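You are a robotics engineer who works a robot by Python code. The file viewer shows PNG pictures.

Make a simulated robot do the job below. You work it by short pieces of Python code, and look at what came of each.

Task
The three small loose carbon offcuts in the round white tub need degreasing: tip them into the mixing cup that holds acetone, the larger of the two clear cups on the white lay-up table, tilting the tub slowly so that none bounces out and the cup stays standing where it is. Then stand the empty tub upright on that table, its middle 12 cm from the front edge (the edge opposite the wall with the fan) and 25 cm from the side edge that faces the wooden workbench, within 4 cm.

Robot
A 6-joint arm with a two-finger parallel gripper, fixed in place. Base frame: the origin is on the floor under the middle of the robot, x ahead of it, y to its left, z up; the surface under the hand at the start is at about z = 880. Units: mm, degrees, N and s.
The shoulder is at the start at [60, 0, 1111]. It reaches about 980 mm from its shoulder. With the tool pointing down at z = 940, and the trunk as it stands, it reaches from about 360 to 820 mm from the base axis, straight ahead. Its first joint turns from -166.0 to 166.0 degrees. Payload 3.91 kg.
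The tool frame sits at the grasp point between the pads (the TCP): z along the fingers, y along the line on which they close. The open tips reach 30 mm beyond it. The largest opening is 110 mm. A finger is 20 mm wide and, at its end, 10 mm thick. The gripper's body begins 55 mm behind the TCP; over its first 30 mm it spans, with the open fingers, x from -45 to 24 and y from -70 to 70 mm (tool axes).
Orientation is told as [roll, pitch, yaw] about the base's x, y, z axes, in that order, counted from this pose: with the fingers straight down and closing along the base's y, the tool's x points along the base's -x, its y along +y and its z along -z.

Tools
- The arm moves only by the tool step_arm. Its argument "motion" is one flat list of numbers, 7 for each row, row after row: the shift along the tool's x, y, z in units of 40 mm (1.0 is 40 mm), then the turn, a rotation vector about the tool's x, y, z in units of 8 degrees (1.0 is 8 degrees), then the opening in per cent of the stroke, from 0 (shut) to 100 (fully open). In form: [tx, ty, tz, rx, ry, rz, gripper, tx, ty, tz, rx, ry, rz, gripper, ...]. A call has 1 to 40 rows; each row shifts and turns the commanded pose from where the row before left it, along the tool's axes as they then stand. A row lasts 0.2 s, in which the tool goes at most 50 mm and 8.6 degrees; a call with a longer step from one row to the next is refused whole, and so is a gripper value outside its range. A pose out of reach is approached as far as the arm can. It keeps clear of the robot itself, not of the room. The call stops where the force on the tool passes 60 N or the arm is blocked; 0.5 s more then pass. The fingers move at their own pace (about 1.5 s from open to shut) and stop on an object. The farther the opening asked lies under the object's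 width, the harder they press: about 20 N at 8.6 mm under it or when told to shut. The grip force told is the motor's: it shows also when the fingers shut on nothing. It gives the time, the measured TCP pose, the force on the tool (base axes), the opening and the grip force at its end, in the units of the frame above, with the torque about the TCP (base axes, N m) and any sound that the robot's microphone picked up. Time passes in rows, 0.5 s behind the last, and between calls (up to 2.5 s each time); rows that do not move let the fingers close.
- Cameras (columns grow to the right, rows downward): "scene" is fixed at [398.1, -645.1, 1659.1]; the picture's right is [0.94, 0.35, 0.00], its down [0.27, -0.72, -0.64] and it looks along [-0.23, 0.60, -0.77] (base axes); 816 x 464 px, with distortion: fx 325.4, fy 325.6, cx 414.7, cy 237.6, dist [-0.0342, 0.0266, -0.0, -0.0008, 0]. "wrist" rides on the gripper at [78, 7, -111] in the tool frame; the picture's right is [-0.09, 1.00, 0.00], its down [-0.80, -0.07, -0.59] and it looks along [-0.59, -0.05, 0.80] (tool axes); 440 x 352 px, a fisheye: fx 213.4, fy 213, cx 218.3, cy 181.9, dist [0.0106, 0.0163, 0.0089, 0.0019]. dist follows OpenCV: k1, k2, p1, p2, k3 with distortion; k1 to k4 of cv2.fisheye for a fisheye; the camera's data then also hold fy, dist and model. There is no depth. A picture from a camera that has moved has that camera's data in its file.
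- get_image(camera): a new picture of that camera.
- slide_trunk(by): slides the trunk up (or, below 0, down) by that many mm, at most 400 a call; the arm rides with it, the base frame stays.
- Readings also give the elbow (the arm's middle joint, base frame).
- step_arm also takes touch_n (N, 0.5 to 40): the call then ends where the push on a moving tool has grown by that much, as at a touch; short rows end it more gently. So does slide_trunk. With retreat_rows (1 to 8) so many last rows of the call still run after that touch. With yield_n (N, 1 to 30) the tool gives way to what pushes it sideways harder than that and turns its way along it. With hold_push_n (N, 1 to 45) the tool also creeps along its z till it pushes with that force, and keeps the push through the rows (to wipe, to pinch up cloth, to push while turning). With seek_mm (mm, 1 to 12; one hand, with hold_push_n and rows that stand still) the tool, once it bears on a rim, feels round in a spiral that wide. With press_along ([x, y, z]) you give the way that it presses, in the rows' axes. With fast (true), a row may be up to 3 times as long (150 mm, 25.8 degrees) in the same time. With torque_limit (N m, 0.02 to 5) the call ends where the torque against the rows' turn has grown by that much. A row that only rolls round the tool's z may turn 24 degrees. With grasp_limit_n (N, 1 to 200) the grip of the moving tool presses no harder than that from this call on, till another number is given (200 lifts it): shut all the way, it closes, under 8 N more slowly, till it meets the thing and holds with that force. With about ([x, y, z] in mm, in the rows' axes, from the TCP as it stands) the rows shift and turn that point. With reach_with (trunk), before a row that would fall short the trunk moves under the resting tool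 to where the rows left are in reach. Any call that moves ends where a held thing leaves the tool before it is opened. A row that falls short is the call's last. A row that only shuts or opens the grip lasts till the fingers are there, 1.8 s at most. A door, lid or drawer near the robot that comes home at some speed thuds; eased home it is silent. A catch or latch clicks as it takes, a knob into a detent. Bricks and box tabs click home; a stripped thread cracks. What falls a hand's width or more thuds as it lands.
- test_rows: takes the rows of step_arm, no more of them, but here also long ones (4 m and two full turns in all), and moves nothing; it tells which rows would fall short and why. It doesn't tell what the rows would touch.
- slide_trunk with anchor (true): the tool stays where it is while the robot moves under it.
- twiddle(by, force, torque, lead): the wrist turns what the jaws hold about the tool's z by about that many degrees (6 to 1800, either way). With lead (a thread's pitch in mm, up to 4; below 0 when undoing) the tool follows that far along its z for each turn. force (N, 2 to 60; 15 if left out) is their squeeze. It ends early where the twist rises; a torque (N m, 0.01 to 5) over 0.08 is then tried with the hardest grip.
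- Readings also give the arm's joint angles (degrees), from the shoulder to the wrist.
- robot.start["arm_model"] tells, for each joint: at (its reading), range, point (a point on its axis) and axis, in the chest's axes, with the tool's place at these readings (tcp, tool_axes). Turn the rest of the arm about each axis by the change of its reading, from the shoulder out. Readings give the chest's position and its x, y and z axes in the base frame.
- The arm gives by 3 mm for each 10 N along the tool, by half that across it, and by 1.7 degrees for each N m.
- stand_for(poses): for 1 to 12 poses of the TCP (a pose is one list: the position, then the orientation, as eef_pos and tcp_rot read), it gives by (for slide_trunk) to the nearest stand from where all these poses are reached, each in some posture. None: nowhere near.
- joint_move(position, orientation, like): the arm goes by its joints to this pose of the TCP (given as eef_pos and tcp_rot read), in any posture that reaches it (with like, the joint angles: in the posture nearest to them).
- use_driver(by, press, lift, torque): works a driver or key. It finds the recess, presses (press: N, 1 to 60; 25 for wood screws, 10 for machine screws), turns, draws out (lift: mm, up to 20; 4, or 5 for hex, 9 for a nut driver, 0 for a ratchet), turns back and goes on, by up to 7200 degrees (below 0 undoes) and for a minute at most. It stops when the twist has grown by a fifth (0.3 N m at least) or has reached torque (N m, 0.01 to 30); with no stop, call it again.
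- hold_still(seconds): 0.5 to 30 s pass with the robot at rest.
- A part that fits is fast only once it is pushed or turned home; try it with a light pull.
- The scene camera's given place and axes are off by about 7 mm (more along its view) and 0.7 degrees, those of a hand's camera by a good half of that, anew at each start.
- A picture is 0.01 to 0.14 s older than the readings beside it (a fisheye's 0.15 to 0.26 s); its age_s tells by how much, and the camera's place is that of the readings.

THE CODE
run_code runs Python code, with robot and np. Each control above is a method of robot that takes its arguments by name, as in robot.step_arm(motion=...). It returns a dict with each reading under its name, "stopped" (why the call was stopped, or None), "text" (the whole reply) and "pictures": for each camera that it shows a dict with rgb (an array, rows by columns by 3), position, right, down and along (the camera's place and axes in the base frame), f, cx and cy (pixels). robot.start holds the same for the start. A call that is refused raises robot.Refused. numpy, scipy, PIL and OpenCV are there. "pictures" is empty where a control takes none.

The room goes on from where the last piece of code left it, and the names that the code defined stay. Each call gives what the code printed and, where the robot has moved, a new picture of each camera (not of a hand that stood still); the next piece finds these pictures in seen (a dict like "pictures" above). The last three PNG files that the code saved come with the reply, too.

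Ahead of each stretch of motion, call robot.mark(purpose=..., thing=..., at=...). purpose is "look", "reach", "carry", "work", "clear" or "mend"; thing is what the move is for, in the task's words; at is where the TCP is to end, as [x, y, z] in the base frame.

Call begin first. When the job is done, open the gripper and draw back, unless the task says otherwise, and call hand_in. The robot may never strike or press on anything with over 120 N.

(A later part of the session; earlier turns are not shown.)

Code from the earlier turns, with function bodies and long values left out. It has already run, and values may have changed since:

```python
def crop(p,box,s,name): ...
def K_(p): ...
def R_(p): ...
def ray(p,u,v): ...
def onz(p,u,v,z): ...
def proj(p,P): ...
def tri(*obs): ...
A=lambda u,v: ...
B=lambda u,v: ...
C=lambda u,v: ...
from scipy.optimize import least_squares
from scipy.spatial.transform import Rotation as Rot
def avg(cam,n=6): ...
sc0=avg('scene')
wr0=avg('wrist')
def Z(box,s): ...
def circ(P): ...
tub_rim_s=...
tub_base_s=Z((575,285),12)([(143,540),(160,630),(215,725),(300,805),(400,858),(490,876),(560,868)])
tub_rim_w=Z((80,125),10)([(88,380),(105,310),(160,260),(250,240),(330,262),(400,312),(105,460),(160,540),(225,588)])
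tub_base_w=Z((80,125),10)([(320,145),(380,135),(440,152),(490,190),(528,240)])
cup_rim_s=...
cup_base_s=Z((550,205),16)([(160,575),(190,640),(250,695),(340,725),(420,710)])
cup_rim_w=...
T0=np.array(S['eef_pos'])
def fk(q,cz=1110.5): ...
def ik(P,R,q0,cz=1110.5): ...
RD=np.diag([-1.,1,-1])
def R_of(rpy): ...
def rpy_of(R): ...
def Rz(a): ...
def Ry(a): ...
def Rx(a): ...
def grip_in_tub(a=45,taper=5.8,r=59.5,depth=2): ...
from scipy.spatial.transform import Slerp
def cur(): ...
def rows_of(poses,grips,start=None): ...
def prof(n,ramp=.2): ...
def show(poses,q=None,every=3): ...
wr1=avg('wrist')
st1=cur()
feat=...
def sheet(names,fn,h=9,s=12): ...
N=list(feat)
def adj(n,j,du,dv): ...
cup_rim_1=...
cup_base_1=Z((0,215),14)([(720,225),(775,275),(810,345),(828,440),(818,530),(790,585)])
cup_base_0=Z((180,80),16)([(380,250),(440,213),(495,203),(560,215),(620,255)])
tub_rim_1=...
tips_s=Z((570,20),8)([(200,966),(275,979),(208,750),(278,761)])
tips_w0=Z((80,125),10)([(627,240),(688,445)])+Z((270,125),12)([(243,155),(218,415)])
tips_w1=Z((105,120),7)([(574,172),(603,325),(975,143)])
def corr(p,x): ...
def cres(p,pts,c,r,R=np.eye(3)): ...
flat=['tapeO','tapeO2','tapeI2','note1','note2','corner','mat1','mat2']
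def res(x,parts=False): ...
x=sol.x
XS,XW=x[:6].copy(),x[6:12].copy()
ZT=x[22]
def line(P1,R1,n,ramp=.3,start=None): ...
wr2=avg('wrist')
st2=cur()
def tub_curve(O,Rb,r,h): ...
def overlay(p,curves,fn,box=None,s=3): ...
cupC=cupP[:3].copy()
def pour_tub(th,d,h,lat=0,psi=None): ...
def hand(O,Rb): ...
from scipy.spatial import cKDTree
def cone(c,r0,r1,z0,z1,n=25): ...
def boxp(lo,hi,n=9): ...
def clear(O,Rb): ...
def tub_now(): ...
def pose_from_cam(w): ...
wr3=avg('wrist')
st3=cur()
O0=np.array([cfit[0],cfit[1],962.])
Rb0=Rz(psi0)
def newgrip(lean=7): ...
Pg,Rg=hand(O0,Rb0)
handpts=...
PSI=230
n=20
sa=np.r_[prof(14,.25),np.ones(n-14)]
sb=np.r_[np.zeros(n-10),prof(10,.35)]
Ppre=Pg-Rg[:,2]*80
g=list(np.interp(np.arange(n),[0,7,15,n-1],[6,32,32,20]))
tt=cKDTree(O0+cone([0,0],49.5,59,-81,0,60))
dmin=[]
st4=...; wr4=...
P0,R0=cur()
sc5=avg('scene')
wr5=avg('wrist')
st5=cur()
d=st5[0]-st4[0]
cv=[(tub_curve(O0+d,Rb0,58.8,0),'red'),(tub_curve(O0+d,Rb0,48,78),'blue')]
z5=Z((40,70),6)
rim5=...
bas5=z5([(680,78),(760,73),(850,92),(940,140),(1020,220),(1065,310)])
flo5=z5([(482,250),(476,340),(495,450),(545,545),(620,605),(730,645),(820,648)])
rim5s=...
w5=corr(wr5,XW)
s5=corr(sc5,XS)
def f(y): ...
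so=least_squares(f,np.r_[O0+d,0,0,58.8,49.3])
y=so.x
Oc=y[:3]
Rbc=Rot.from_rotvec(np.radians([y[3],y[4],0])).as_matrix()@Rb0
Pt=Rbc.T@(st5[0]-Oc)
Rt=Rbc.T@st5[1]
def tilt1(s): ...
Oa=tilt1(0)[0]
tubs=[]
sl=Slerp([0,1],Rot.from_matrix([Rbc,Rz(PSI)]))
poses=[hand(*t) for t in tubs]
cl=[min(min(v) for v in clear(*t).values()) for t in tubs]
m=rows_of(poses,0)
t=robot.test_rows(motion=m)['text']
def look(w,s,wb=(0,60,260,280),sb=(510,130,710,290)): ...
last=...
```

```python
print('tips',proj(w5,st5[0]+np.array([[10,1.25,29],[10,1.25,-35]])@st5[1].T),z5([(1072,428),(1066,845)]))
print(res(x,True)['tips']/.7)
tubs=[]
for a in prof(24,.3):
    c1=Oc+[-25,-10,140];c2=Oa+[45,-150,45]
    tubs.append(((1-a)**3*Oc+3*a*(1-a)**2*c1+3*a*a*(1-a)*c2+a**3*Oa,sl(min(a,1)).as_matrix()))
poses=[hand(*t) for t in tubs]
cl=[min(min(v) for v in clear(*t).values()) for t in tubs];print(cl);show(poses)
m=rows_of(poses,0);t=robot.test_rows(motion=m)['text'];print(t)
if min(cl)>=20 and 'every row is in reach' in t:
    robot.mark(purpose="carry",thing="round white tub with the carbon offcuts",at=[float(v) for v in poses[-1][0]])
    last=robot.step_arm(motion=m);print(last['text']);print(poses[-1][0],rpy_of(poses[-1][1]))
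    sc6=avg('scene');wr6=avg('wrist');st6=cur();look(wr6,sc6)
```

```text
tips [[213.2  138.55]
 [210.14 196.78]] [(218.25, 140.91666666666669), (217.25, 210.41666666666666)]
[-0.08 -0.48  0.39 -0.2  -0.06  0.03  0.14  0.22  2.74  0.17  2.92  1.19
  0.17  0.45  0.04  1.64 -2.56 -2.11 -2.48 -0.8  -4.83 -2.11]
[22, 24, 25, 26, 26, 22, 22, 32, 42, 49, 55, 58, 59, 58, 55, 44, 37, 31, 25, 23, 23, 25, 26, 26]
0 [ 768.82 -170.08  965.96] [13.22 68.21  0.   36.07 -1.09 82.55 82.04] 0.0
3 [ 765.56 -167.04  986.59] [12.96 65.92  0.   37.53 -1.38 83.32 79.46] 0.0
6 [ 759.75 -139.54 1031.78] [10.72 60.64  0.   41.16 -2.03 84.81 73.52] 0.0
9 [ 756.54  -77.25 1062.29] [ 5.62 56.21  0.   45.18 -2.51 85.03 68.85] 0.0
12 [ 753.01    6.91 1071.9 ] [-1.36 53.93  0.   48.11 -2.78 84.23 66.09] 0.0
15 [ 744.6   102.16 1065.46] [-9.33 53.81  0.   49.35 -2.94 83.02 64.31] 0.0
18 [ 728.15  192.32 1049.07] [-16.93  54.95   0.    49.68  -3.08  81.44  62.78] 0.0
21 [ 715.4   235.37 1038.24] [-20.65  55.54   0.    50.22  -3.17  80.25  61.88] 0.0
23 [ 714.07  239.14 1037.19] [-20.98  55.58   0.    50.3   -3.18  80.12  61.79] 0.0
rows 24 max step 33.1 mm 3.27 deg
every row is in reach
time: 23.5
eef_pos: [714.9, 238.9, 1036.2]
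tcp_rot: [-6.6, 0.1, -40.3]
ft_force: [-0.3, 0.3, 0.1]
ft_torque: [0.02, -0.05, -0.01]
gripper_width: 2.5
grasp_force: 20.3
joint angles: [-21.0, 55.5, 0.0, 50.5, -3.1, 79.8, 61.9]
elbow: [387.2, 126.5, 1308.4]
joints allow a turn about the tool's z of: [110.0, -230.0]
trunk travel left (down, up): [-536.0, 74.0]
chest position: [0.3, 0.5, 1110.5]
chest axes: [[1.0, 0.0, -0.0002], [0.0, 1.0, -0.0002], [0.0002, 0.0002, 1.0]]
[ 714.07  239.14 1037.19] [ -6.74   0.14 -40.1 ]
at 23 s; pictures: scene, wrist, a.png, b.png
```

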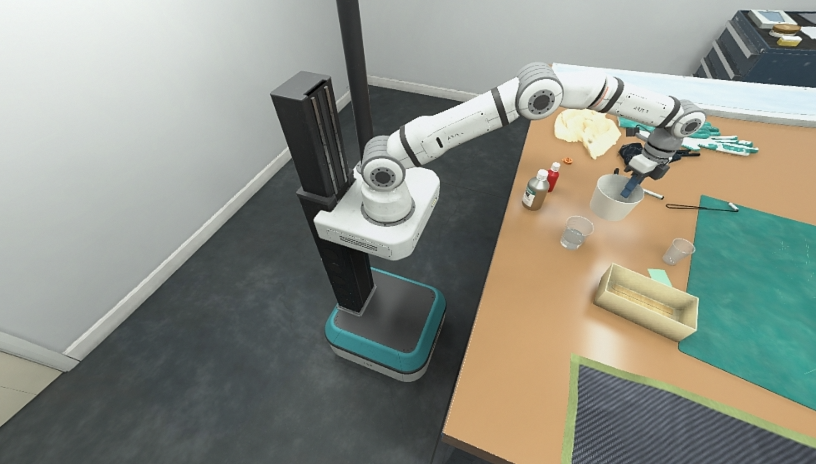

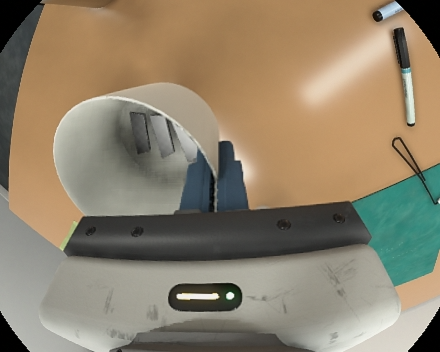

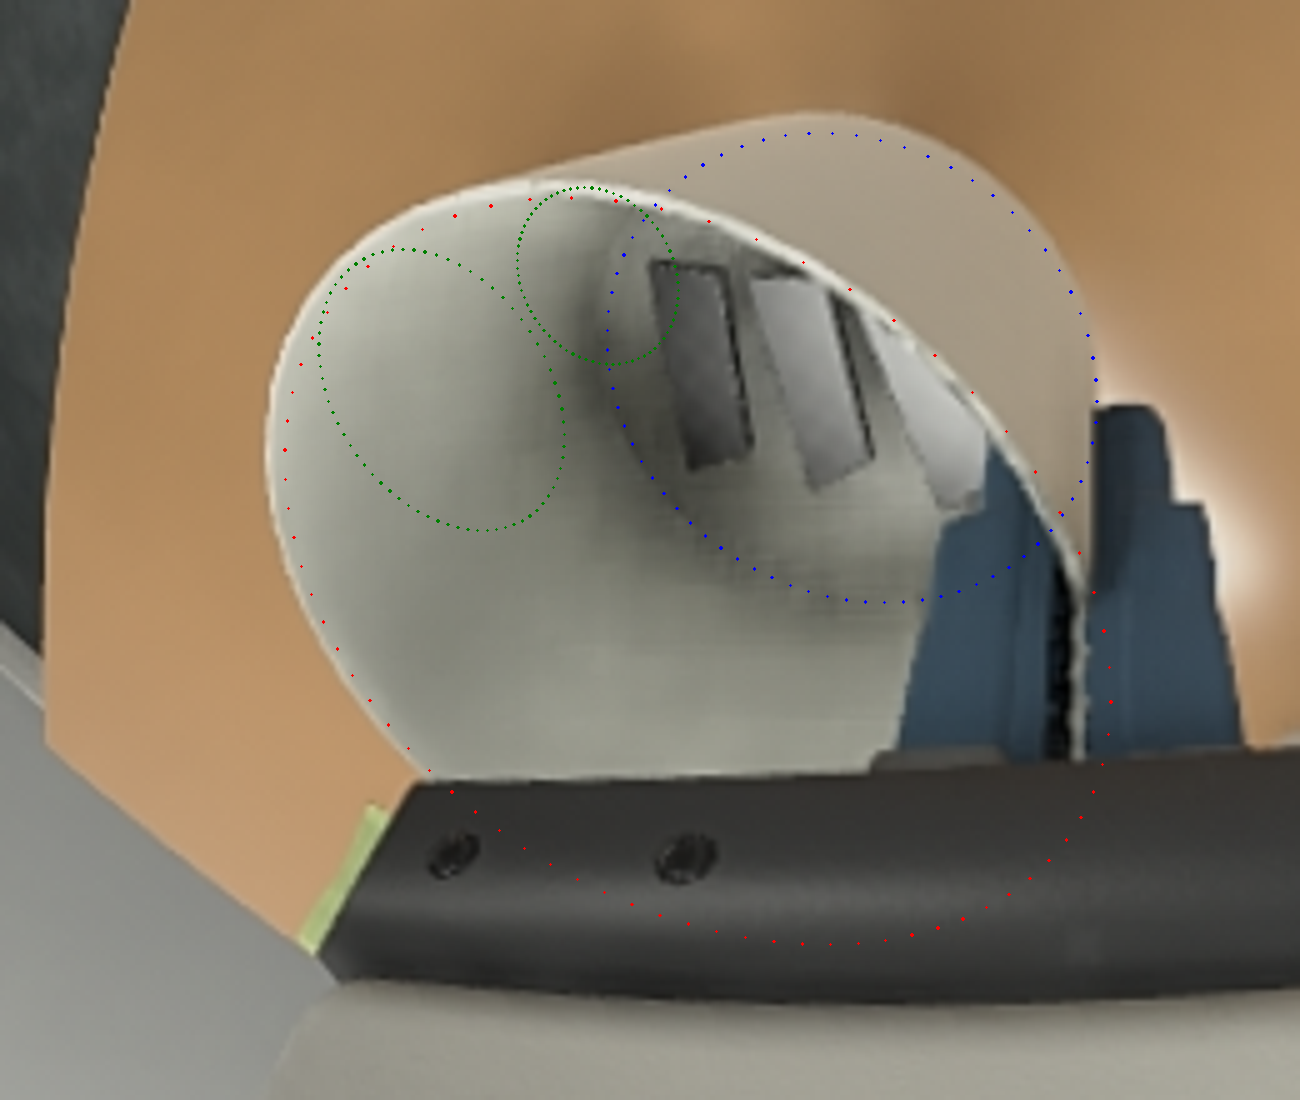

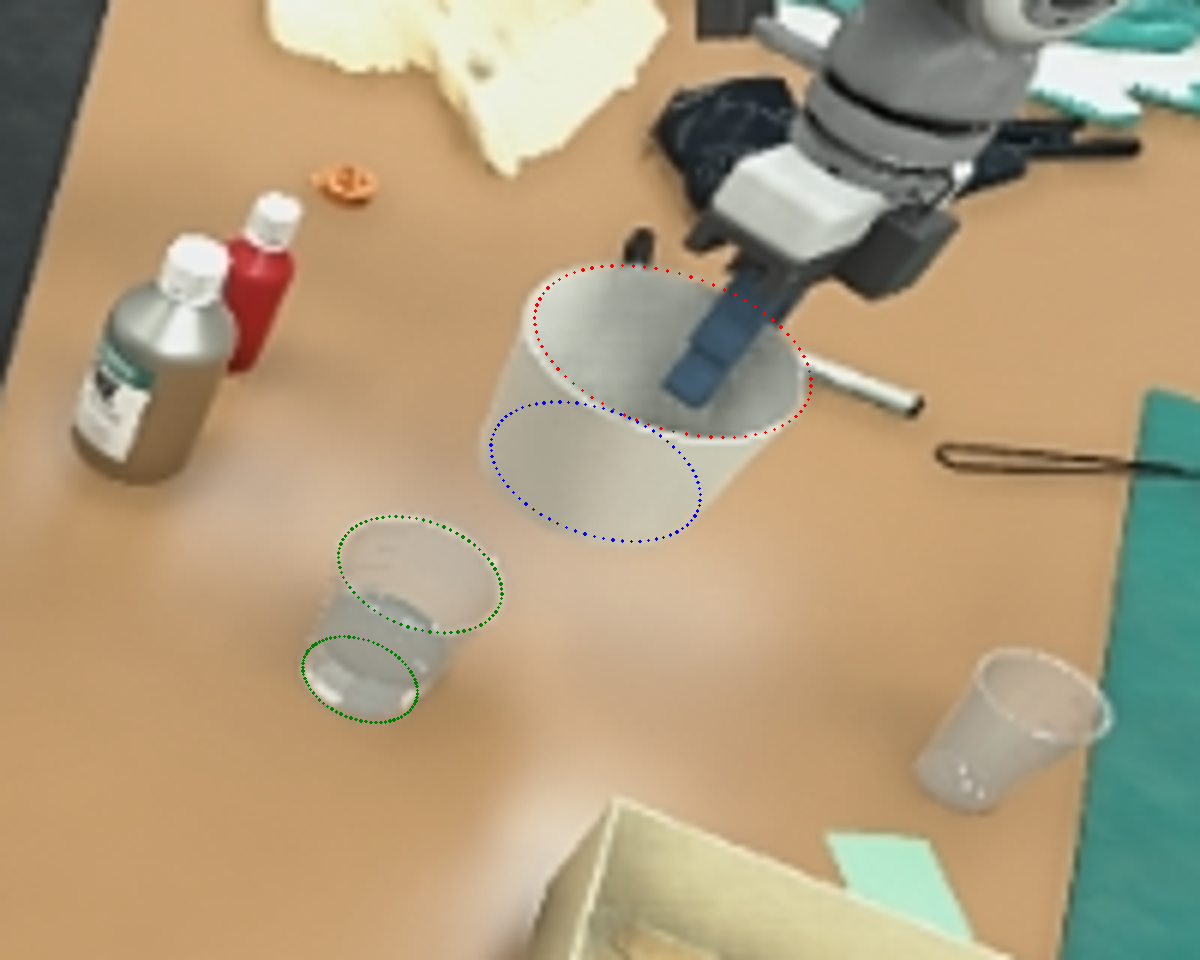

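```python
WV=[(wr0,(T0,RD)),(wr1,st1),(wr2,st2),(wr3,st3),(wr4,st4),(wr5,st5),(wr6,st6)]
pcs=np.array([s[1].T@(w['position']-s[0]) for w,s in WV]);print(pcs)
Rcs=Rot.from_matrix([R_(w)@s[1] for w,s in WV]);Rc=Rcs.mean().as_matrix();print(np.degrees((Rcs*Rcs.mean().inv()).as_rotvec()))
pc=np.array([78,7,-111.])
def fused(w,s):
    P,R=pose_from_cam(w);R=Rot.from_matrix([R,s[1]]).mean().as_matrix()
    return (w['position']-R@pc+s[0])/2,R
def cam_at(w,st,xw):
    q=dict(w);q['position']=st[0]+st[1]@pc;q['right'],q['down'],q['along']=Rc@st[1].T
    return corr(q,xw)
F=[fused(*v) for v in WV]
z3=Z((0,30),5)
obs=[(N.index(n),j-1,uv) for n in N for j,uv in enumerate(feat[n]) if uv is not None]
obs+=[(N.index(n),2,C(*q)) for n,q in [('boxA',(56,579)),('boxB',(216,139)),('boxC',(379,104)),('boxD',(191,650))]]
obs+=[(N.index(n),3,z3([q])[0]) for n,q in [('boxA',(414,614)),('boxB',(743,69)),('boxC',(998,116)),('boxD',(630,757)),('note1',(521,330)),('note2',(545,236)),('mat1',(242,51))]]
rim6s=Z((510,130),6)([(528,315),(550,280),(600,267),(660,270),(710,283),(545,360),(590,402),(650,430),(720,441),(775,430),(806,395),(800,355)])
def res2(v,parts=False):
    xs,xw=v[:6],v[6:12];tub=v[12:17];cup=v[17:22];zt=v[22];tz=v[23];th=v[24:29];D=v[29:29+42].reshape(7,6);X=v[71:].reshape(-1,3)
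    ST=[(f_[0]+d_[:3],Rot.from_rotvec(np.radians(d_[3:])).as_matrix()@f_[1]) for f_,d_ in zip(F,D)]
    cw=[cam_at(WV[k][0],ST[k],xw) for k in range(7)]+[corr(sc0,xs)];cs=cw[-1];o={}
    o['prior']=np.r_[xs[:3]/[5,5,10],xs[3:]/.6,xw[:3]/[3,3,4],xw[3:]/.35,(tz-30)/1.5,(zt-880)/4,(D/[.6,.6,.6,.1,.1,.1]).ravel()]*.5
    o['pts']=np.concatenate([proj(cw[j],X[i])[0]-uv for i,j,uv in obs])
    o['flat']=np.array([(X[N.index(n),2]-zt-.5)*.5 for n in flat])
    o['tub']=np.r_[cres(cs,tub_rim_s,tub[:3],tub[3]),cres(cw[0],tub_rim_w,tub[:3],tub[3]),cres(cw[1],tub_rim_1,tub[:3],tub[3]),cres(cs,tub_base_s,[*tub[:2],zt],tub[4]),cres(cw[0],tub_base_w,[*tub[:2],zt],tub[4])]*.7
    o['cup']=np.r_[cres(cs,cup_rim_s,cup[:3],cup[3]),cres(cw[0],cup_rim_w,cup[:3],cup[3]),cres(cw[1],cup_rim_1,cup[:3],cup[3]),cres(cs,cup_base_s,[*cup[:2],zt],cup[4]),cres(cw[0],cup_base_0,[*cup[:2],zt],cup[4]),cres(cw[1],cup_base_1,[*cup[:2],zt],cup[4])]*.7
    W=lambda st,L:st[0]+np.array(L,float)@st[1].T
    o['tips']=np.r_[(proj(cs,W(ST[0],[[10,-63,tz],[-10,-63,tz],[10,55,tz],[-10,55,tz]]))-tips_s).ravel(),
       (proj(cw[0],W(ST[0],[[10,-55,tz],[-10,-55,tz],[10,55,tz],[-10,55,tz]]))-tips_w0).ravel(),
       (proj(cw[1],W(ST[1],[[10,-19.9,tz],[-10,-19.9,tz],[10,19.9,tz]]))-tips_w1).ravel()]*.4
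    Rt2=Rot.from_rotvec(np.radians([th[3],th[4],0])).as_matrix()@Rt
    def T(k): Rb=ST[k][1]@Rt2.T;return ST[k][0]-Rb@th[:3],Rb
    O,Rb=T(5);O6,Rb6=T(6);H=tub[2]-zt
    o['held']=np.r_[cres(cw[5],rim5,O,tub[3],Rb),cres(cw[5],bas5,O-Rb[:,2]*H,tub[4],Rb),cres(cs,rim5s,O,tub[3],Rb),cres(cs,rim6s,O6,tub[3],Rb6)]*.7
    return o if parts else np.concatenate(list(o.values()))
v0=np.r_[x[:24],Pt,0,0,np.zeros(42),x[24:]]
so=least_squares(res2,v0,loss='soft_l1',f_scale=.7,max_nfev=25);v=so.x
print('scene',v[:6],'wrist',v[6:12]);print('tub',v[12:17],'cup',v[17:22],'table',v[22],'tip',v[23],'held',v[24:29])
print({k:round(float(np.sqrt(np.mean(r_**2))),2) for k,r_ in res2(v,True).items()});print(v[29:71].reshape(7,6));print('corner',v[71:].reshape(-1,3)[N.index('corner')])
```

```text
[[  80.1     5.7  -112.  ]
 [  77.02    9.26 -110.44]
 [  78.21    6.89 -113.38]
 [  78.26    6.97 -110.6 ]
 [  76.43    7.04 -110.62]
 [  76.87    8.75 -111.09]
 [  78.14    6.47 -111.55]]
[[ 0.07  0.02 -0.1 ]
 [-0.03  0.1   0.11]
 [-0.05 -0.1   0.12]
 [-0.05  0.01 -0.05]
 [ 0.02  0.05 -0.  ]
 [ 0.1  -0.   -0.08]
 [-0.06 -0.07 -0.  ]]
scene [ 1.23 -1.39 18.67 -0.04  0.43  0.13] wrist [2.33 0.73 2.91 0.   0.06 0.43]
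tub [ 719.7  -163.28  960.44   59.1    49.89] cup [608.51 114.86 960.65  37.27  27.9 ] table 880.7881349481379 tip 29.648961849461234 held [-53.94   1.99 -18.52   0.38  -0.28]
{'prior': 0.24, 'pts': 0.16, 'flat': 0.09, 'tub': 0.22, 'cup': 0.18, 'tips': 0.26, 'held': 0.21}
[[ 0.14  0.44 -0.02  0.05  0.    0.01]
 [-0.59 -0.82 -0.16  0.01  0.01  0.07]
 [ 0.36  0.44  0.45  0.03 -0.04  0.  ]
 [ 0.08 -0.13 -0.02  0.    0.01 -0.01]
 [ 0.    0.   -0.    0.    0.   -0.  ]
 [-0.13  0.03 -0.08 -0.01  0.   -0.  ]
 [ 0.05 -0.14 -0.13  0.01 -0.    0.  ]]
corner [ 401.36 -500.9   880.91]
at 23 s; pictures: none, as the robot has not moved
```

```python
from scipy.interpolate import PchipInterpolator as PC
XS,XW=v[:6].copy(),v[6:12].copy();cupC=v[17:20].copy();ZT=v[22]
Rt=Rot.from_rotvec(np.radians([v[27],v[28],0])).as_matrix()@Rt;Pt=np.array([-54.3,1.7,-18.6])
TH=[0,30,62,75,90,105,140];fd=PC(TH,[-51,-36,-22,-20,-20,-20,-20]);fh=PC(TH,[94,56,23,16,11,8,8])
def blend_start(poses):
    # take out the small gap between the reading and the path's start over the first rows
    return poses
tubs=[pour_tub(t_,float(fd(t_)),float(fh(t_))) for t_ in 75*prof(40,.15)]
poses=[hand(*t_) for t_ in tubs]
cl=[min(min(c_) for c_ in clear(*t_).values()) for t_ in tubs];print(cl);show(poses,every=5)
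m=rows_of(poses,0);t=robot.test_rows(motion=m)['text'];print(t)
def look(wb=(0,60,260,280),sb=(510,150,670,290)):
    global w_,s_
    s_=avg('scene');w_=avg('wrist');st=fused(w_,cur());Rb=st[1]@Rt.T;O=st[0]-Rb@Pt
    print('lip from cup',Rz(PSI).T@(O+Rb@[59,0,0]-cupC),'tilt',np.degrees(np.arccos(Rb[2,2])))
    cv=[(tub_curve(O,Rb,59,0),'red'),(tub_curve(cupC,np.eye(3),37.3,0),'green'),(tub_curve(cupC,np.eye(3),28,cupC[2]-ZT),'green')]
    wc=cam_at(w_,st,XW)
    overlay(wc,cv,'a.png',wb,5);overlay(corr(s_,XS),cv,'b.png',sb,7)
    return wc,O,Rb
if min(cl)>=9 and 'every row is in reach' in t:
    robot.mark(purpose="work",thing="tip the carbon offcuts from the tub into the mixing cup",at=[float(c_) for c_ in poses[-1][0]])
    last=robot.step_arm(motion=m);print(last['text']);print(poses[-1][0],rpy_of(poses[-1][1]));cmd=poses[-1]
    L75=look()
```

```text
[25, 25, 25, 26, 27, 28, 29, 30, 31, 31, 32, 32, 32, 31, 31, 31, 30, 29, 28, 27, 26, 24, 23, 22, 20, 19, 17, 16, 15, 14, 13, 13, 12, 12, 11, 11, 11, 11, 11, 11]
0 [ 715.29  239.47 1036.08] [-21.1   55.92   0.    49.82  -3.61  80.29  62.02] 0.0
5 [ 713.95  237.87 1040.25] [-20.08  51.09   0.    58.32  -0.4   70.81  60.35] 0.0
10 [ 709.66  232.76 1048.  ] [-18.08  44.15   0.    70.82   6.55  56.02  55.01] 0.0
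15 [ 702.84  224.64 1056.15] [-15.7   38.39   0.    81.92  17.58  42.75  44.69] 0.0
20 [ 693.37  213.34 1063.38] [-12.9   33.83   0.    92.03  37.03  32.42  25.23] 0.0
25 [ 681.61  199.34 1069.13] [ -9.73  30.66   0.   101.11  67.31  28.76  -5.77] 0.0
30 [ 668.86  184.14 1074.67] [ -6.38  29.08   0.   108.79  95.47  34.28 -35.19] 0.0
35 [ 656.1   168.94 1079.97] [ -3.17  29.11   0.   114.75 111.41  45.18 -52.81] 0.0
39 [ 653.03  165.28 1081.08] [ -2.42  29.37   0.   115.97 113.99  48.25 -55.86] 0.0
rows 40 max step 4.3 mm 2.21 deg
every row is in reach
time: 31.9
eef_pos: [652.1, 165.1, 1081.6]
tcp_rot: [67.5, -0.1, -40.0]
ft_force: [-0.3, 0.0, -1.0]
ft_torque: [0.01, -0.03, 0.03]
gripper_width: 2.5
grasp_force: 19.9
joint angles: [-2.5, 29.1, 0.0, 116.0, 113.4, 47.9, -55.5]
elbow: [285.5, 11.3, 1438.5]
joints allow a turn about the tool's z of: [220.0, -110.0]
trunk travel left (down, up): [-536.0, 74.0]
chest position: [0.3, 0.3, 1110.5]
chest axes: [[1.0, 0.0, -0.0002], [0.0, 1.0, 0.0], [0.0002, 0.0, 1.0]]
[ 653.03  165.28 1081.08] [ 67.97   0.03 -40.26]
lip from cup [-18.3   -0.09  16.74] tilt 74.5876510214964
at 32 s; pictures: scene, wrist, a.png, b.png
```

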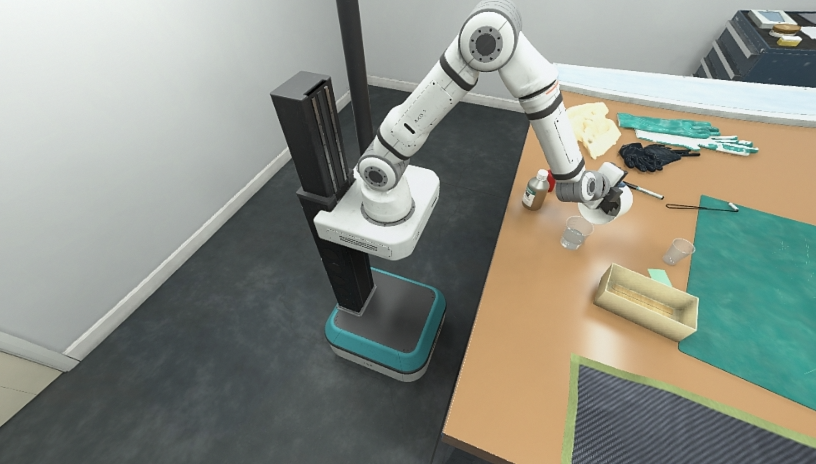

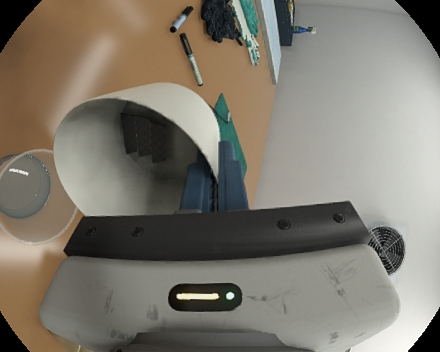

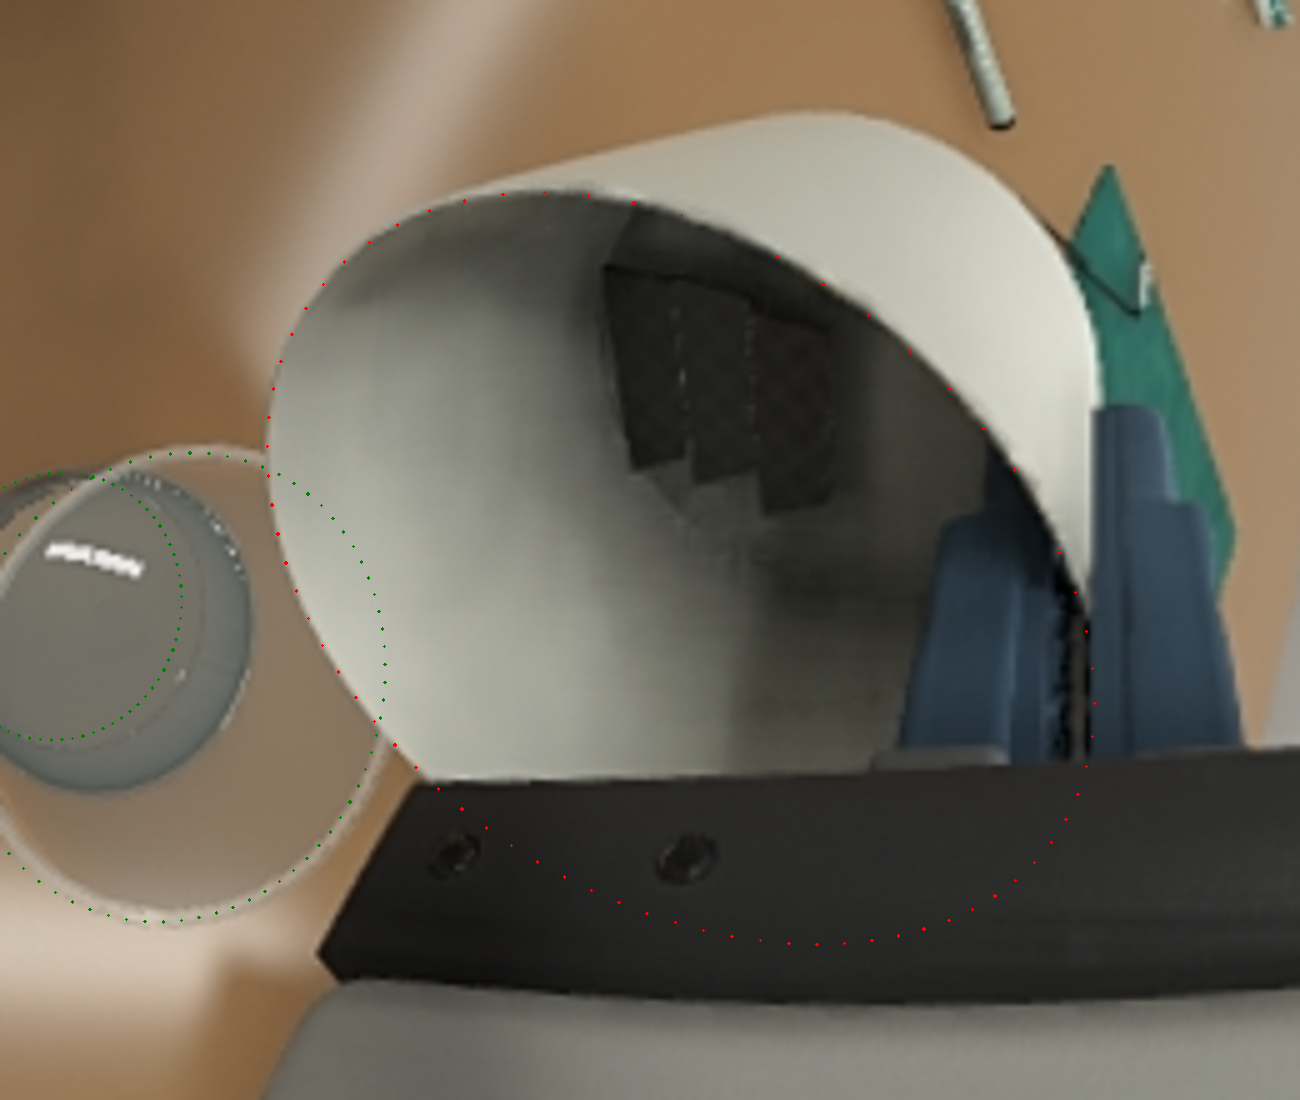

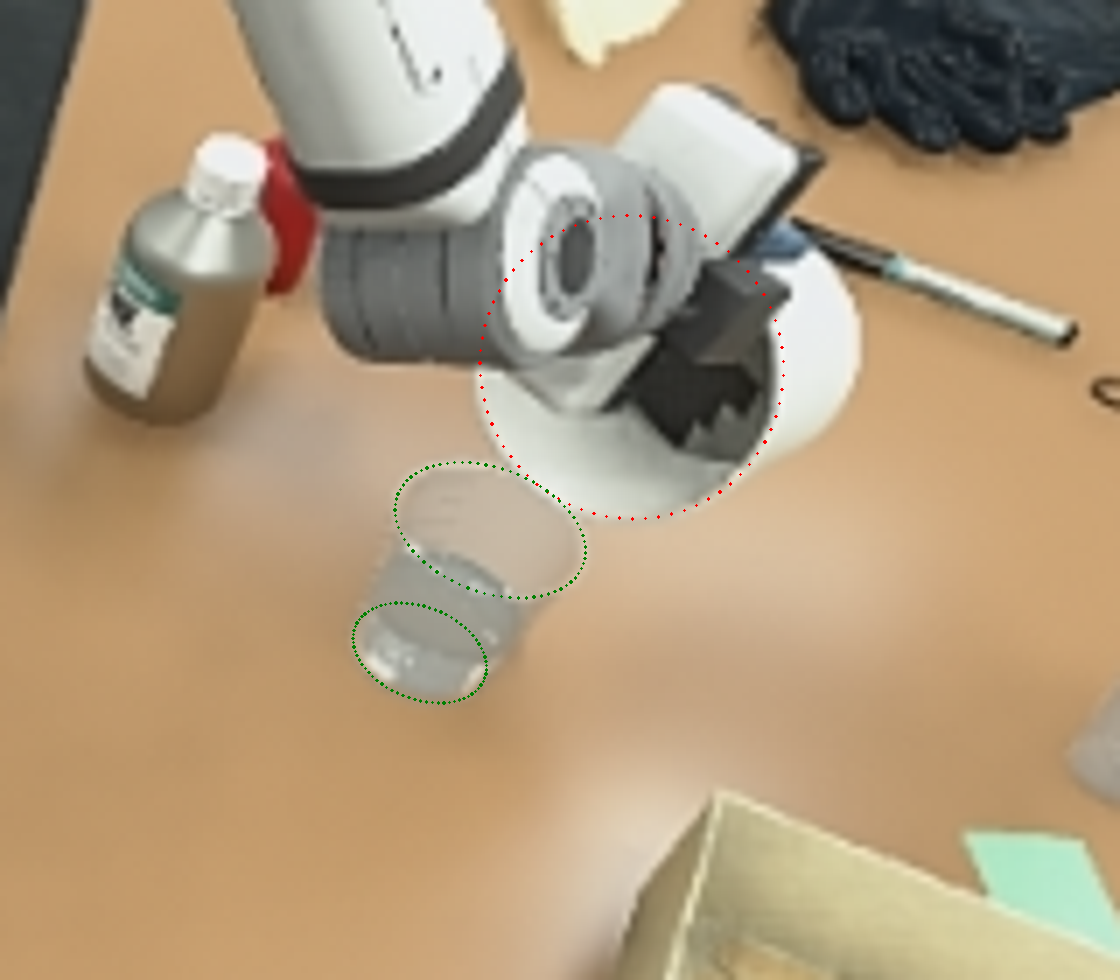

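```python
wc,O,Rb=L75
print('fan direction',ray(wc,386,249))
zz=Z((0,60),5)
def on_tub_floor(wc,O,Rb,uv,h=75):
    o=Rb.T@(wc['position']-O);d=Rb.T@ray(wc,*uv);return o+d*(-h-o[2])/d[2]
for q in zz([(604,266),(633,470),(675,283),(694,484),(752,305),(763,516),(828,330),(832,498)]): print(on_tub_floor(wc,O,Rb,q))
print('cup',circ([onz(wc,*q,cupC[2]) for q in zz([(262,462),(200,451),(120,468),(50,522),(5,585),(5,835),(70,890),(160,917),(260,895),(335,830),(380,745)])]),cupC)
tubs=[pour_tub(t_,float(fd(t_))+.5,float(fh(t_))) for t_ in 75+25*prof(32,.12)]
poses=[hand(*t_) for t_ in tubs]
cl=[min(min(c_) for c_ in clear(*t_).values()) for t_ in tubs];print(cl)
m=rows_of(poses,0,start=cmd)
if min(cl)>=8:
    robot.mark(purpose="work",thing="tip the carbon offcuts from the tub into the mixing cup",at=[float(c_) for c_ in poses[-1][0]])
    last=robot.step_arm(motion=m);print(last['text']);print(poses[-1][0],rpy_of(poses[-1][1]));cmd=poses[-1]
    L100=look()
```

```text
fan direction [0.9  0.02 0.44]
[ 37.67 -28.66 -75.  ]
[ 45.2   14.17 -75.  ]
[ 23.7 -23.6 -75. ]
[ 31.89  18.03 -75.  ]
[  9.44 -17.86 -75.  ]
[ 18.51  25.89 -75.  ]
[ -3.97 -11.93 -75.  ]
[  2.73  22.2  -75.  ]
cup [610.28 115.52  37.11   0.41] [608.51 114.86 960.65]
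[11, 11, 11, 11, 11, 10, 10, 10, 10, 10, 10, 10, 10, 10, 10, 10, 10, 10, 11, 11, 11, 11, 11, 11, 11, 11, 11, 11, 11, 11, 11, 11]
rows 32 max step 1.8 mm 0.89 deg
time: 38.5
eef_pos: [619.8, 129.1, 1084.1]
tcp_rot: [92.8, -0.1, -40.0]
ft_force: [0.5, 0.9, -0.1]
ft_torque: [-0.01, 0.03, -0.03]
gripper_width: 2.5
grasp_force: 20.4
joint angles: [3.9, 36.5, 0.0, 123.7, 125.3, 81.2, -74.0]
elbow: [326.7, -16.5, 1411.2]
joints allow a turn about the tool's z of: [240.0, -90.0]
trunk travel left (down, up): [-536.0, 74.0]
chest position: [0.3, 0.3, 1110.5]
chest axes: [[1.0, 0.0, -0.0002], [0.0, 1.0, 0.0], [0.0002, 0.0, 1.0]]
[ 621.5   127.7  1083.76] [ 92.97   0.14 -40.22]
lip from cup [-17.94  -1.08   8.68] tilt 99.81523226703061
at 39 s; pictures: scene, wrist, a.png, b.png
```

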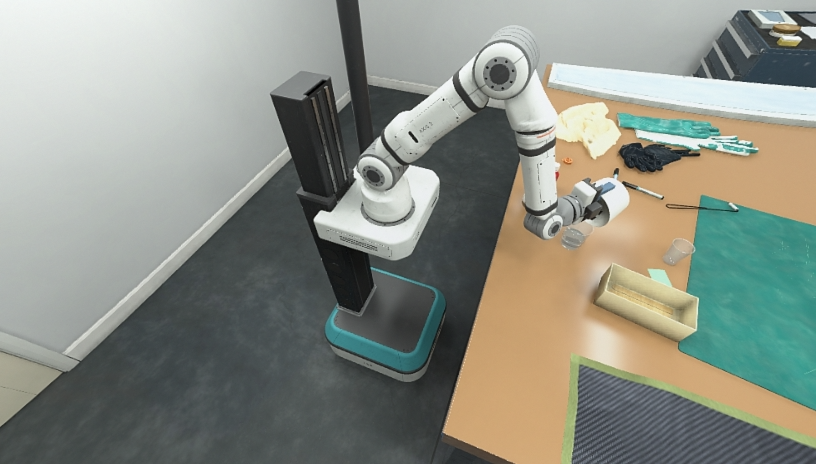

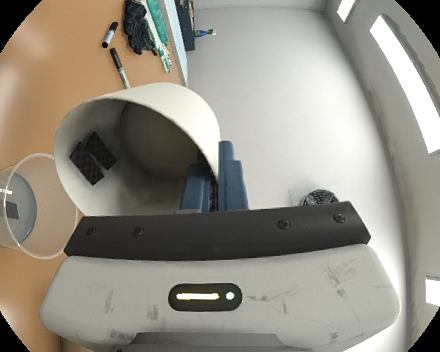

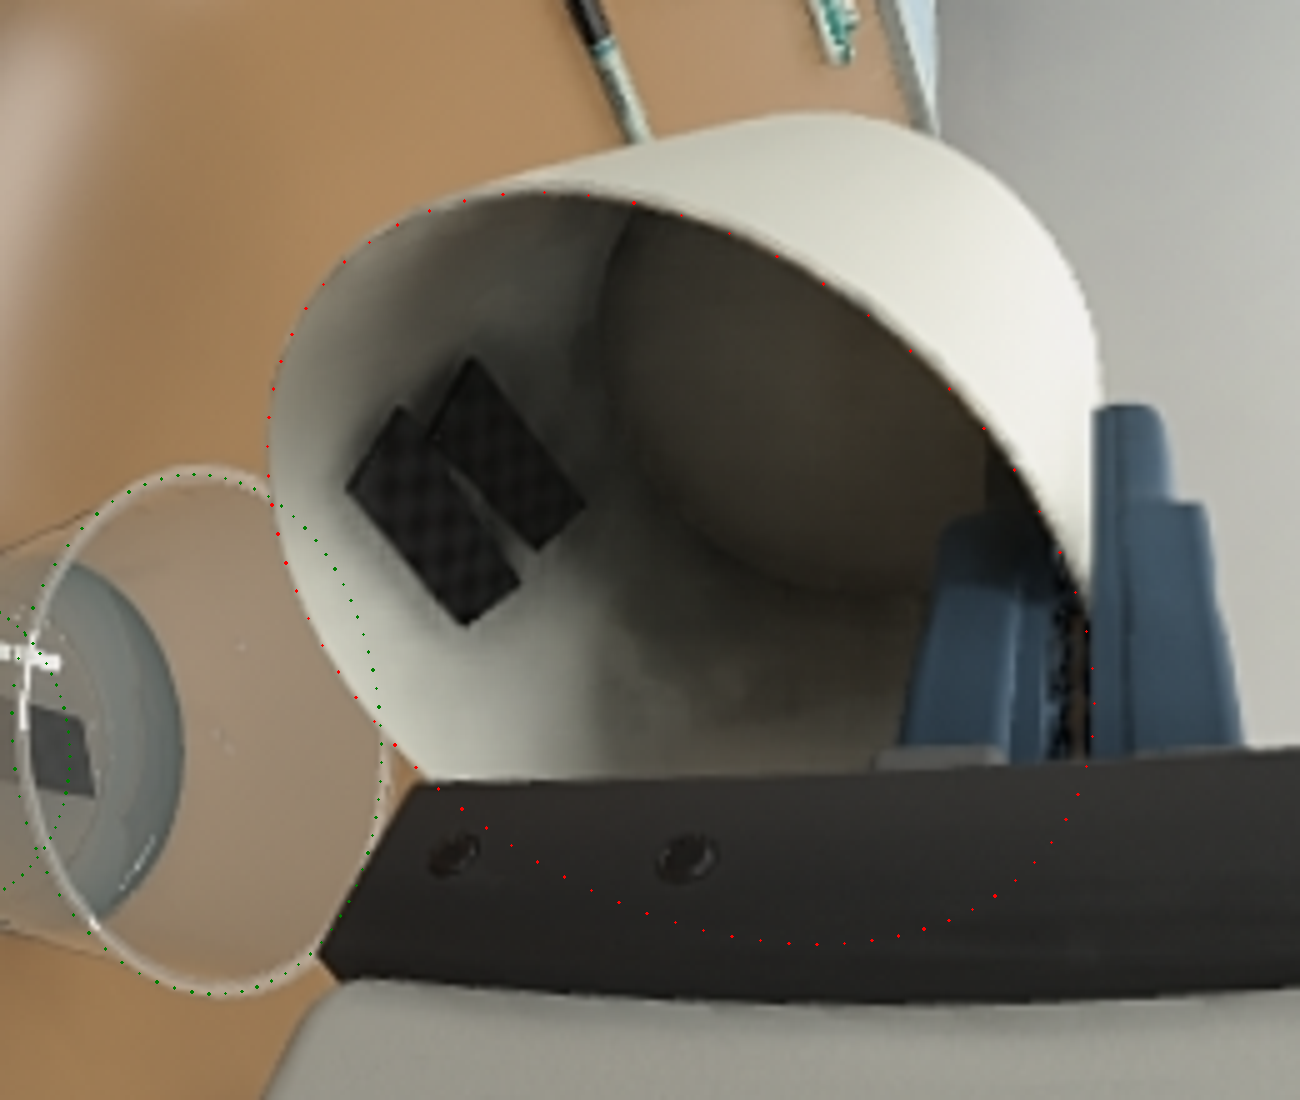

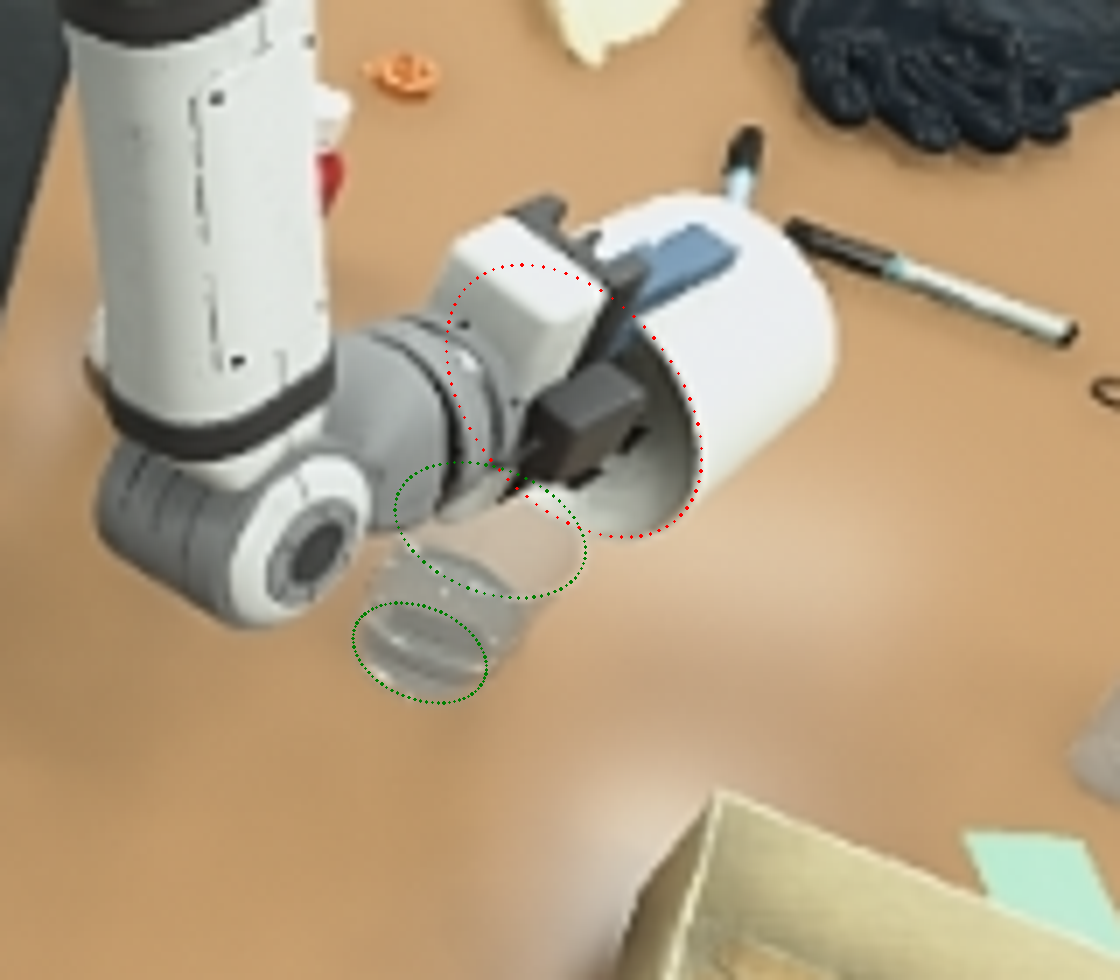

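```python
wc,O,Rb=L100
def on_tub_wall(wc,O,Rb,uv):
    o=Rb.T@(wc['position']-O);d=Rb.T@ray(wc,*uv);t=np.linspace(60,300,2400);p=o+t[:,None]*d
    e=np.hypot(p[:,0],p[:,1])-(56+p[:,2]*.115);i=np.where((e[:-1]<0)&(e[1:]>=0))[0][-1];return p[i]
pp=np.array([on_tub_wall(wc,O,Rb,q) for q in zz([(400,406),(346,490),(466,628),(521,584),(470,356),(426,437),(538,552),(587,505)])]);print(pp)
lat=float(np.clip(-pp[:,1].mean()+1.5,-4,5));print(lat)
ss=prof(24,.15)
tubs=[pour_tub(100+16*s,-19.5,float(fh(100+16*s)),lat*min(1,3*s)) for s in ss]
poses=[hand(*t_) for t_ in tubs]
cl=[min(min(c_) for c_ in clear(*t_).values()) for t_ in tubs];print(cl)
m=rows_of(poses,0,start=cmd)
if min(cl)>=8:
    robot.mark(purpose="work",thing="tip the carbon offcuts from the tub into the mixing cup",at=[float(c_) for c_ in poses[-1][0]])
    last=robot.step_arm(motion=m);print(last['text']);print(poses[-1][0],rpy_of(poses[-1][1]));cmd=poses[-1]
    L116=look()
```

```text
[[ 45.92 -26.98 -23.77]
 [ 50.86 -20.04 -11.51]
 [ 51.54  13.8  -22.41]
 [ 49.43  15.19 -37.03]
 [ 43.52 -27.38 -39.8 ]
 [ 49.11 -18.76 -29.43]
 [ 49.15  13.16 -44.15]
 [ 47.27  13.05 -59.94]]
5.0
[11, 11, 11, 11, 11, 11, 11, 11, 11, 11, 11, 11, 11, 11, 11, 11, 11, 11, 11, 11, 11, 11, 11, 11]
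rows 24 max step 1.7 mm 0.78 deg
time: 43.6
eef_pos: [603.4, 100.7, 1079.1]
tcp_rot: [108.8, 0.0, -40.1]
ft_force: [0.3, 1.7, -0.4]
ft_torque: [-0.02, 0.04, -0.04]
gripper_width: 2.5
grasp_force: 20.3
joint angles: [6.6, 44.8, 0.0, 123.4, 126.1, 102.1, -79.9]
elbow: [366.4, -36.9, 1366.0]
joints allow a turn about the tool's z of: [250.0, -90.0]
trunk travel left (down, up): [-536.0, 74.0]
chest position: [0.2, 0.3, 1110.5]
chest axes: [[1.0, 0.0, -0.0001], [0.0, 1.0, 0.0], [0.0001, 0.0, 1.0]]
[ 605.06  100.32 1078.45] [108.97   0.19 -40.17]
lip from cup [-17.63   4.19   8.77] tilt 115.82703686174804
at 44 s; pictures: scene, wrist, a.png, b.png
```

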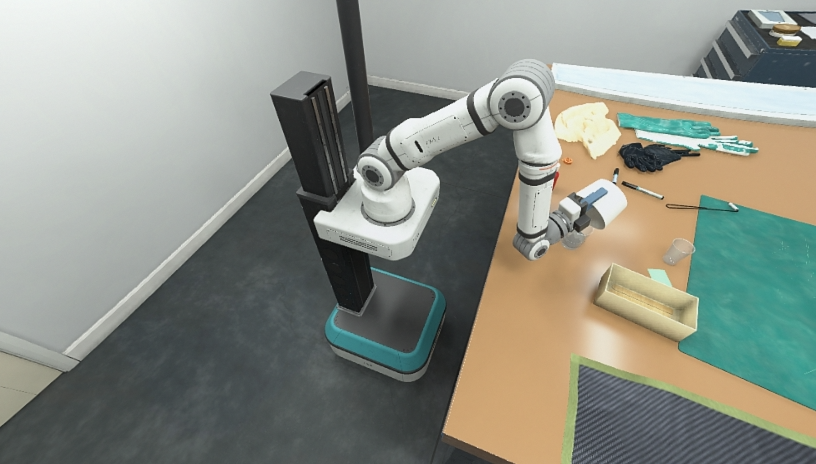

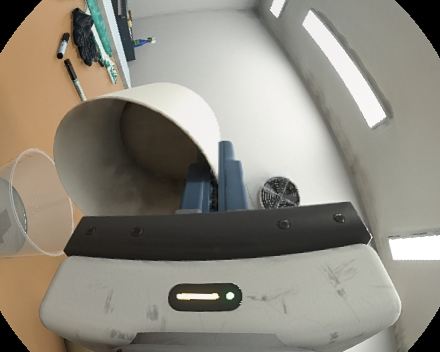

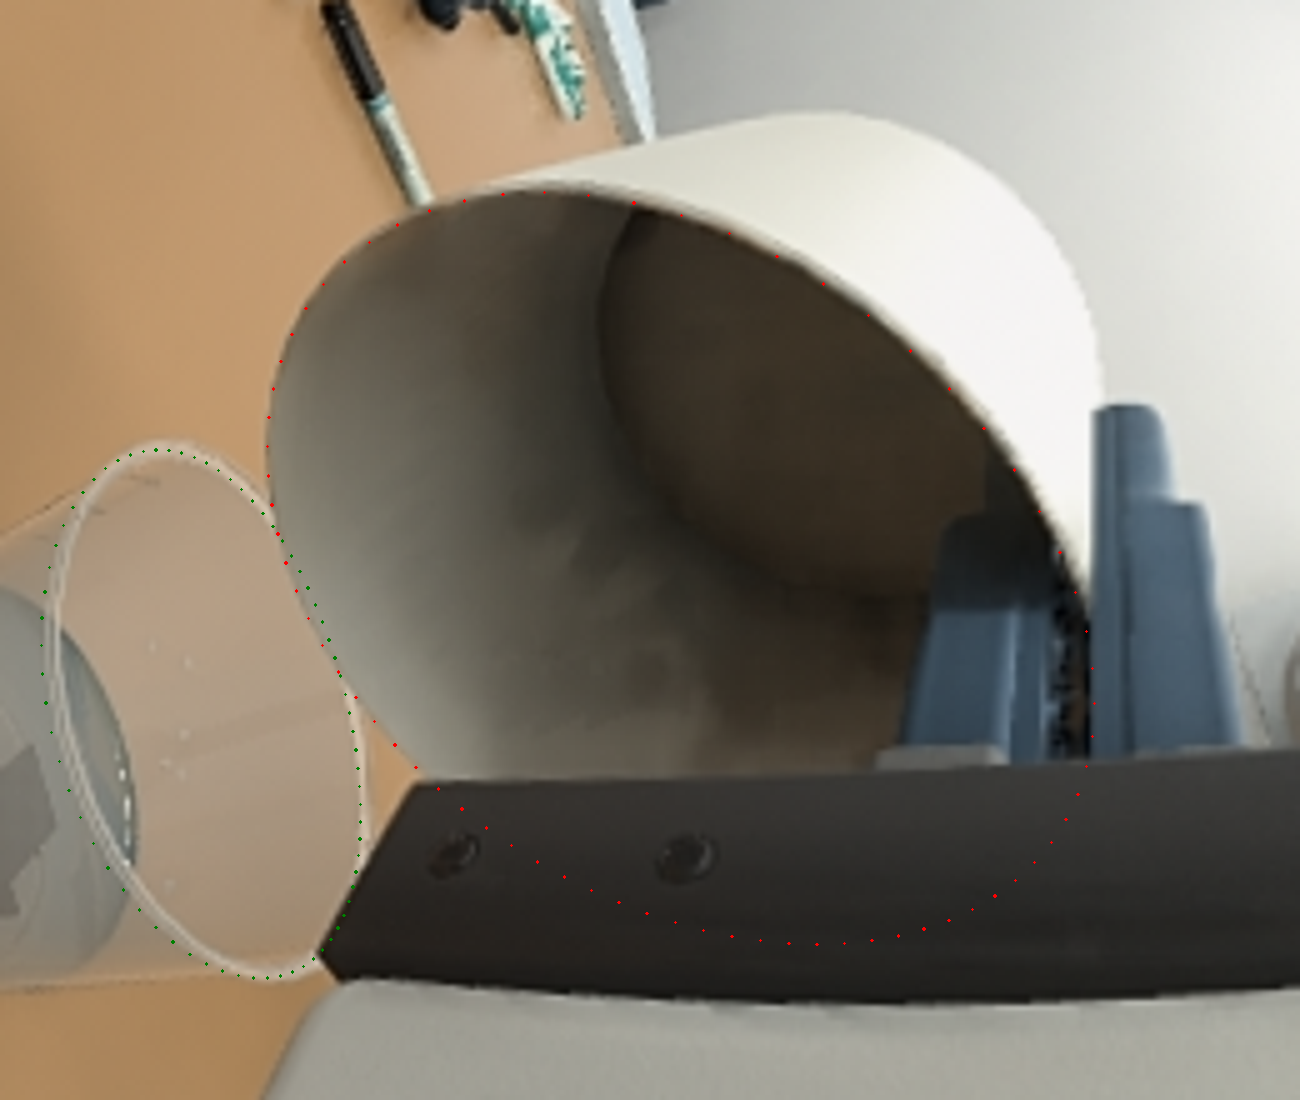

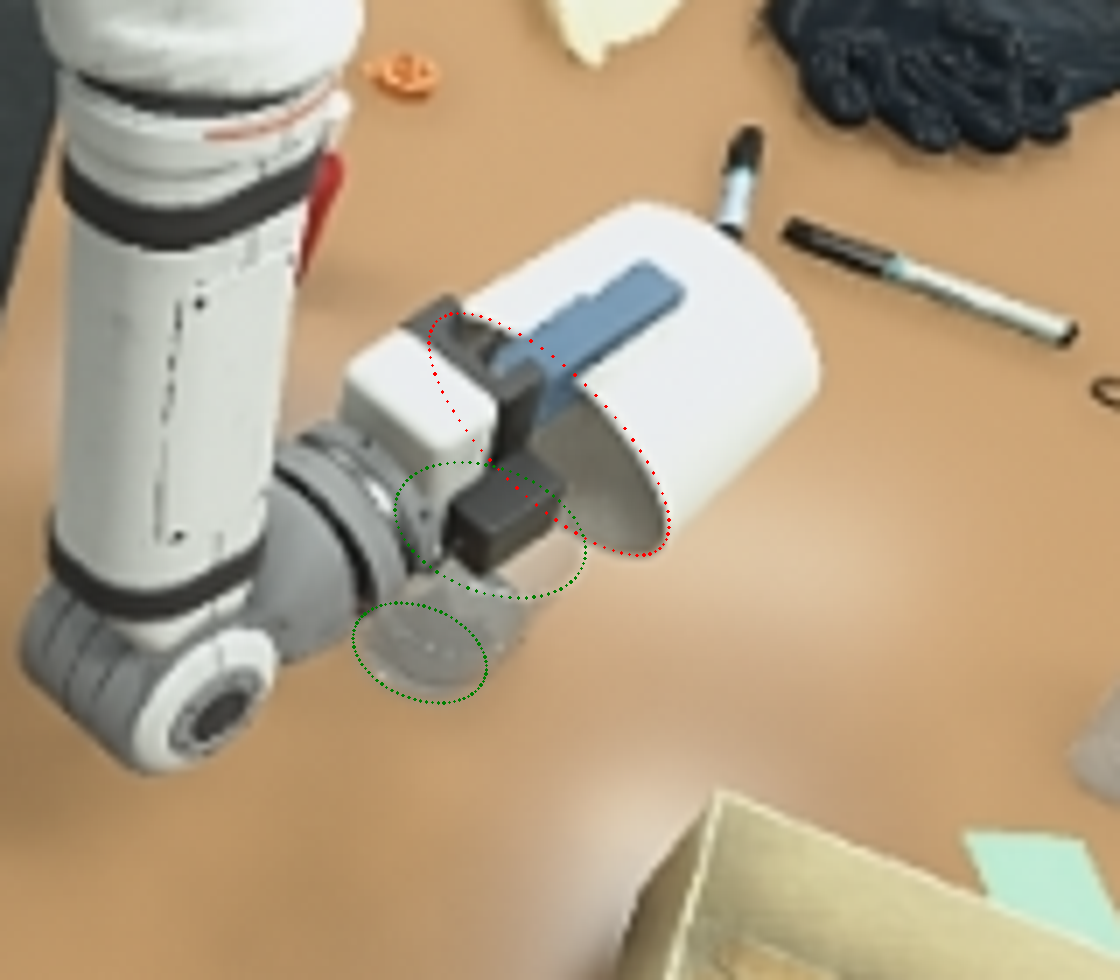

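```python
ss=prof(11,.3)
tubs=[pour_tub(116-51*s,-19.5,8+48*s,lat) for s in ss]
poses=[hand(*t_) for t_ in tubs]
cl=[min(min(c_) for c_ in clear(*t_).values()) for t_ in tubs];print(cl)
print(proj(cam_at(w_,poses[-1],XW),[[*cupC[:2],ZT],cupC]))
m=rows_of(poses,0,start=cmd)
Oend=np.array([521,-250.7,ZT+79.7]);Pend=hand(Oend,Rz(PSI))[0]
if min(cl)>=8:
    robot.mark(purpose="carry",thing="empty tub",at=[float(c_) for c_ in Pend])
    last=robot.step_arm(motion=m);print(last['text']);cmd=poses[-1];tub_cmd=tubs[-1]
    L65=look()
    crop(w_,(0,130,100,240),10,'c.png')
```

```text
[11, 14, 18, 24, 29, 34, 38, 42, 44, 45, 45]
[[ 16.29 161.93]
 [ 26.95 178.6 ]]
rows 11 max step 15.0 mm 6.62 deg
time: 46.2
eef_pos: [666.7, 175.4, 1111.8]
tcp_rot: [57.8, -0.2, -40.0]
ft_force: [-0.1, 0.8, -0.2]
ft_torque: [-0.02, 0.0, -0.01]
gripper_width: 2.5
grasp_force: 19.4
joint angles: [-5.0, 25.5, 0.0, 109.4, 94.4, 36.8, -33.8]
elbow: [263.7, 18.9, 1456.0]
joints allow a turn about the tool's z of: [200.0, -140.0]
trunk travel left (down, up): [-536.0, 74.0]
chest position: [0.2, 0.4, 1110.5]
chest axes: [[1.0, 0.0, -0.0001], [0.0, 1.0, -0.0001], [0.0001, 0.0001, 1.0]]
lip from cup [-17.55   4.23  57.08] tilt 64.85077711629617
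at 46 s; pictures: scene, wrist, a.png, b.png, c.png
```

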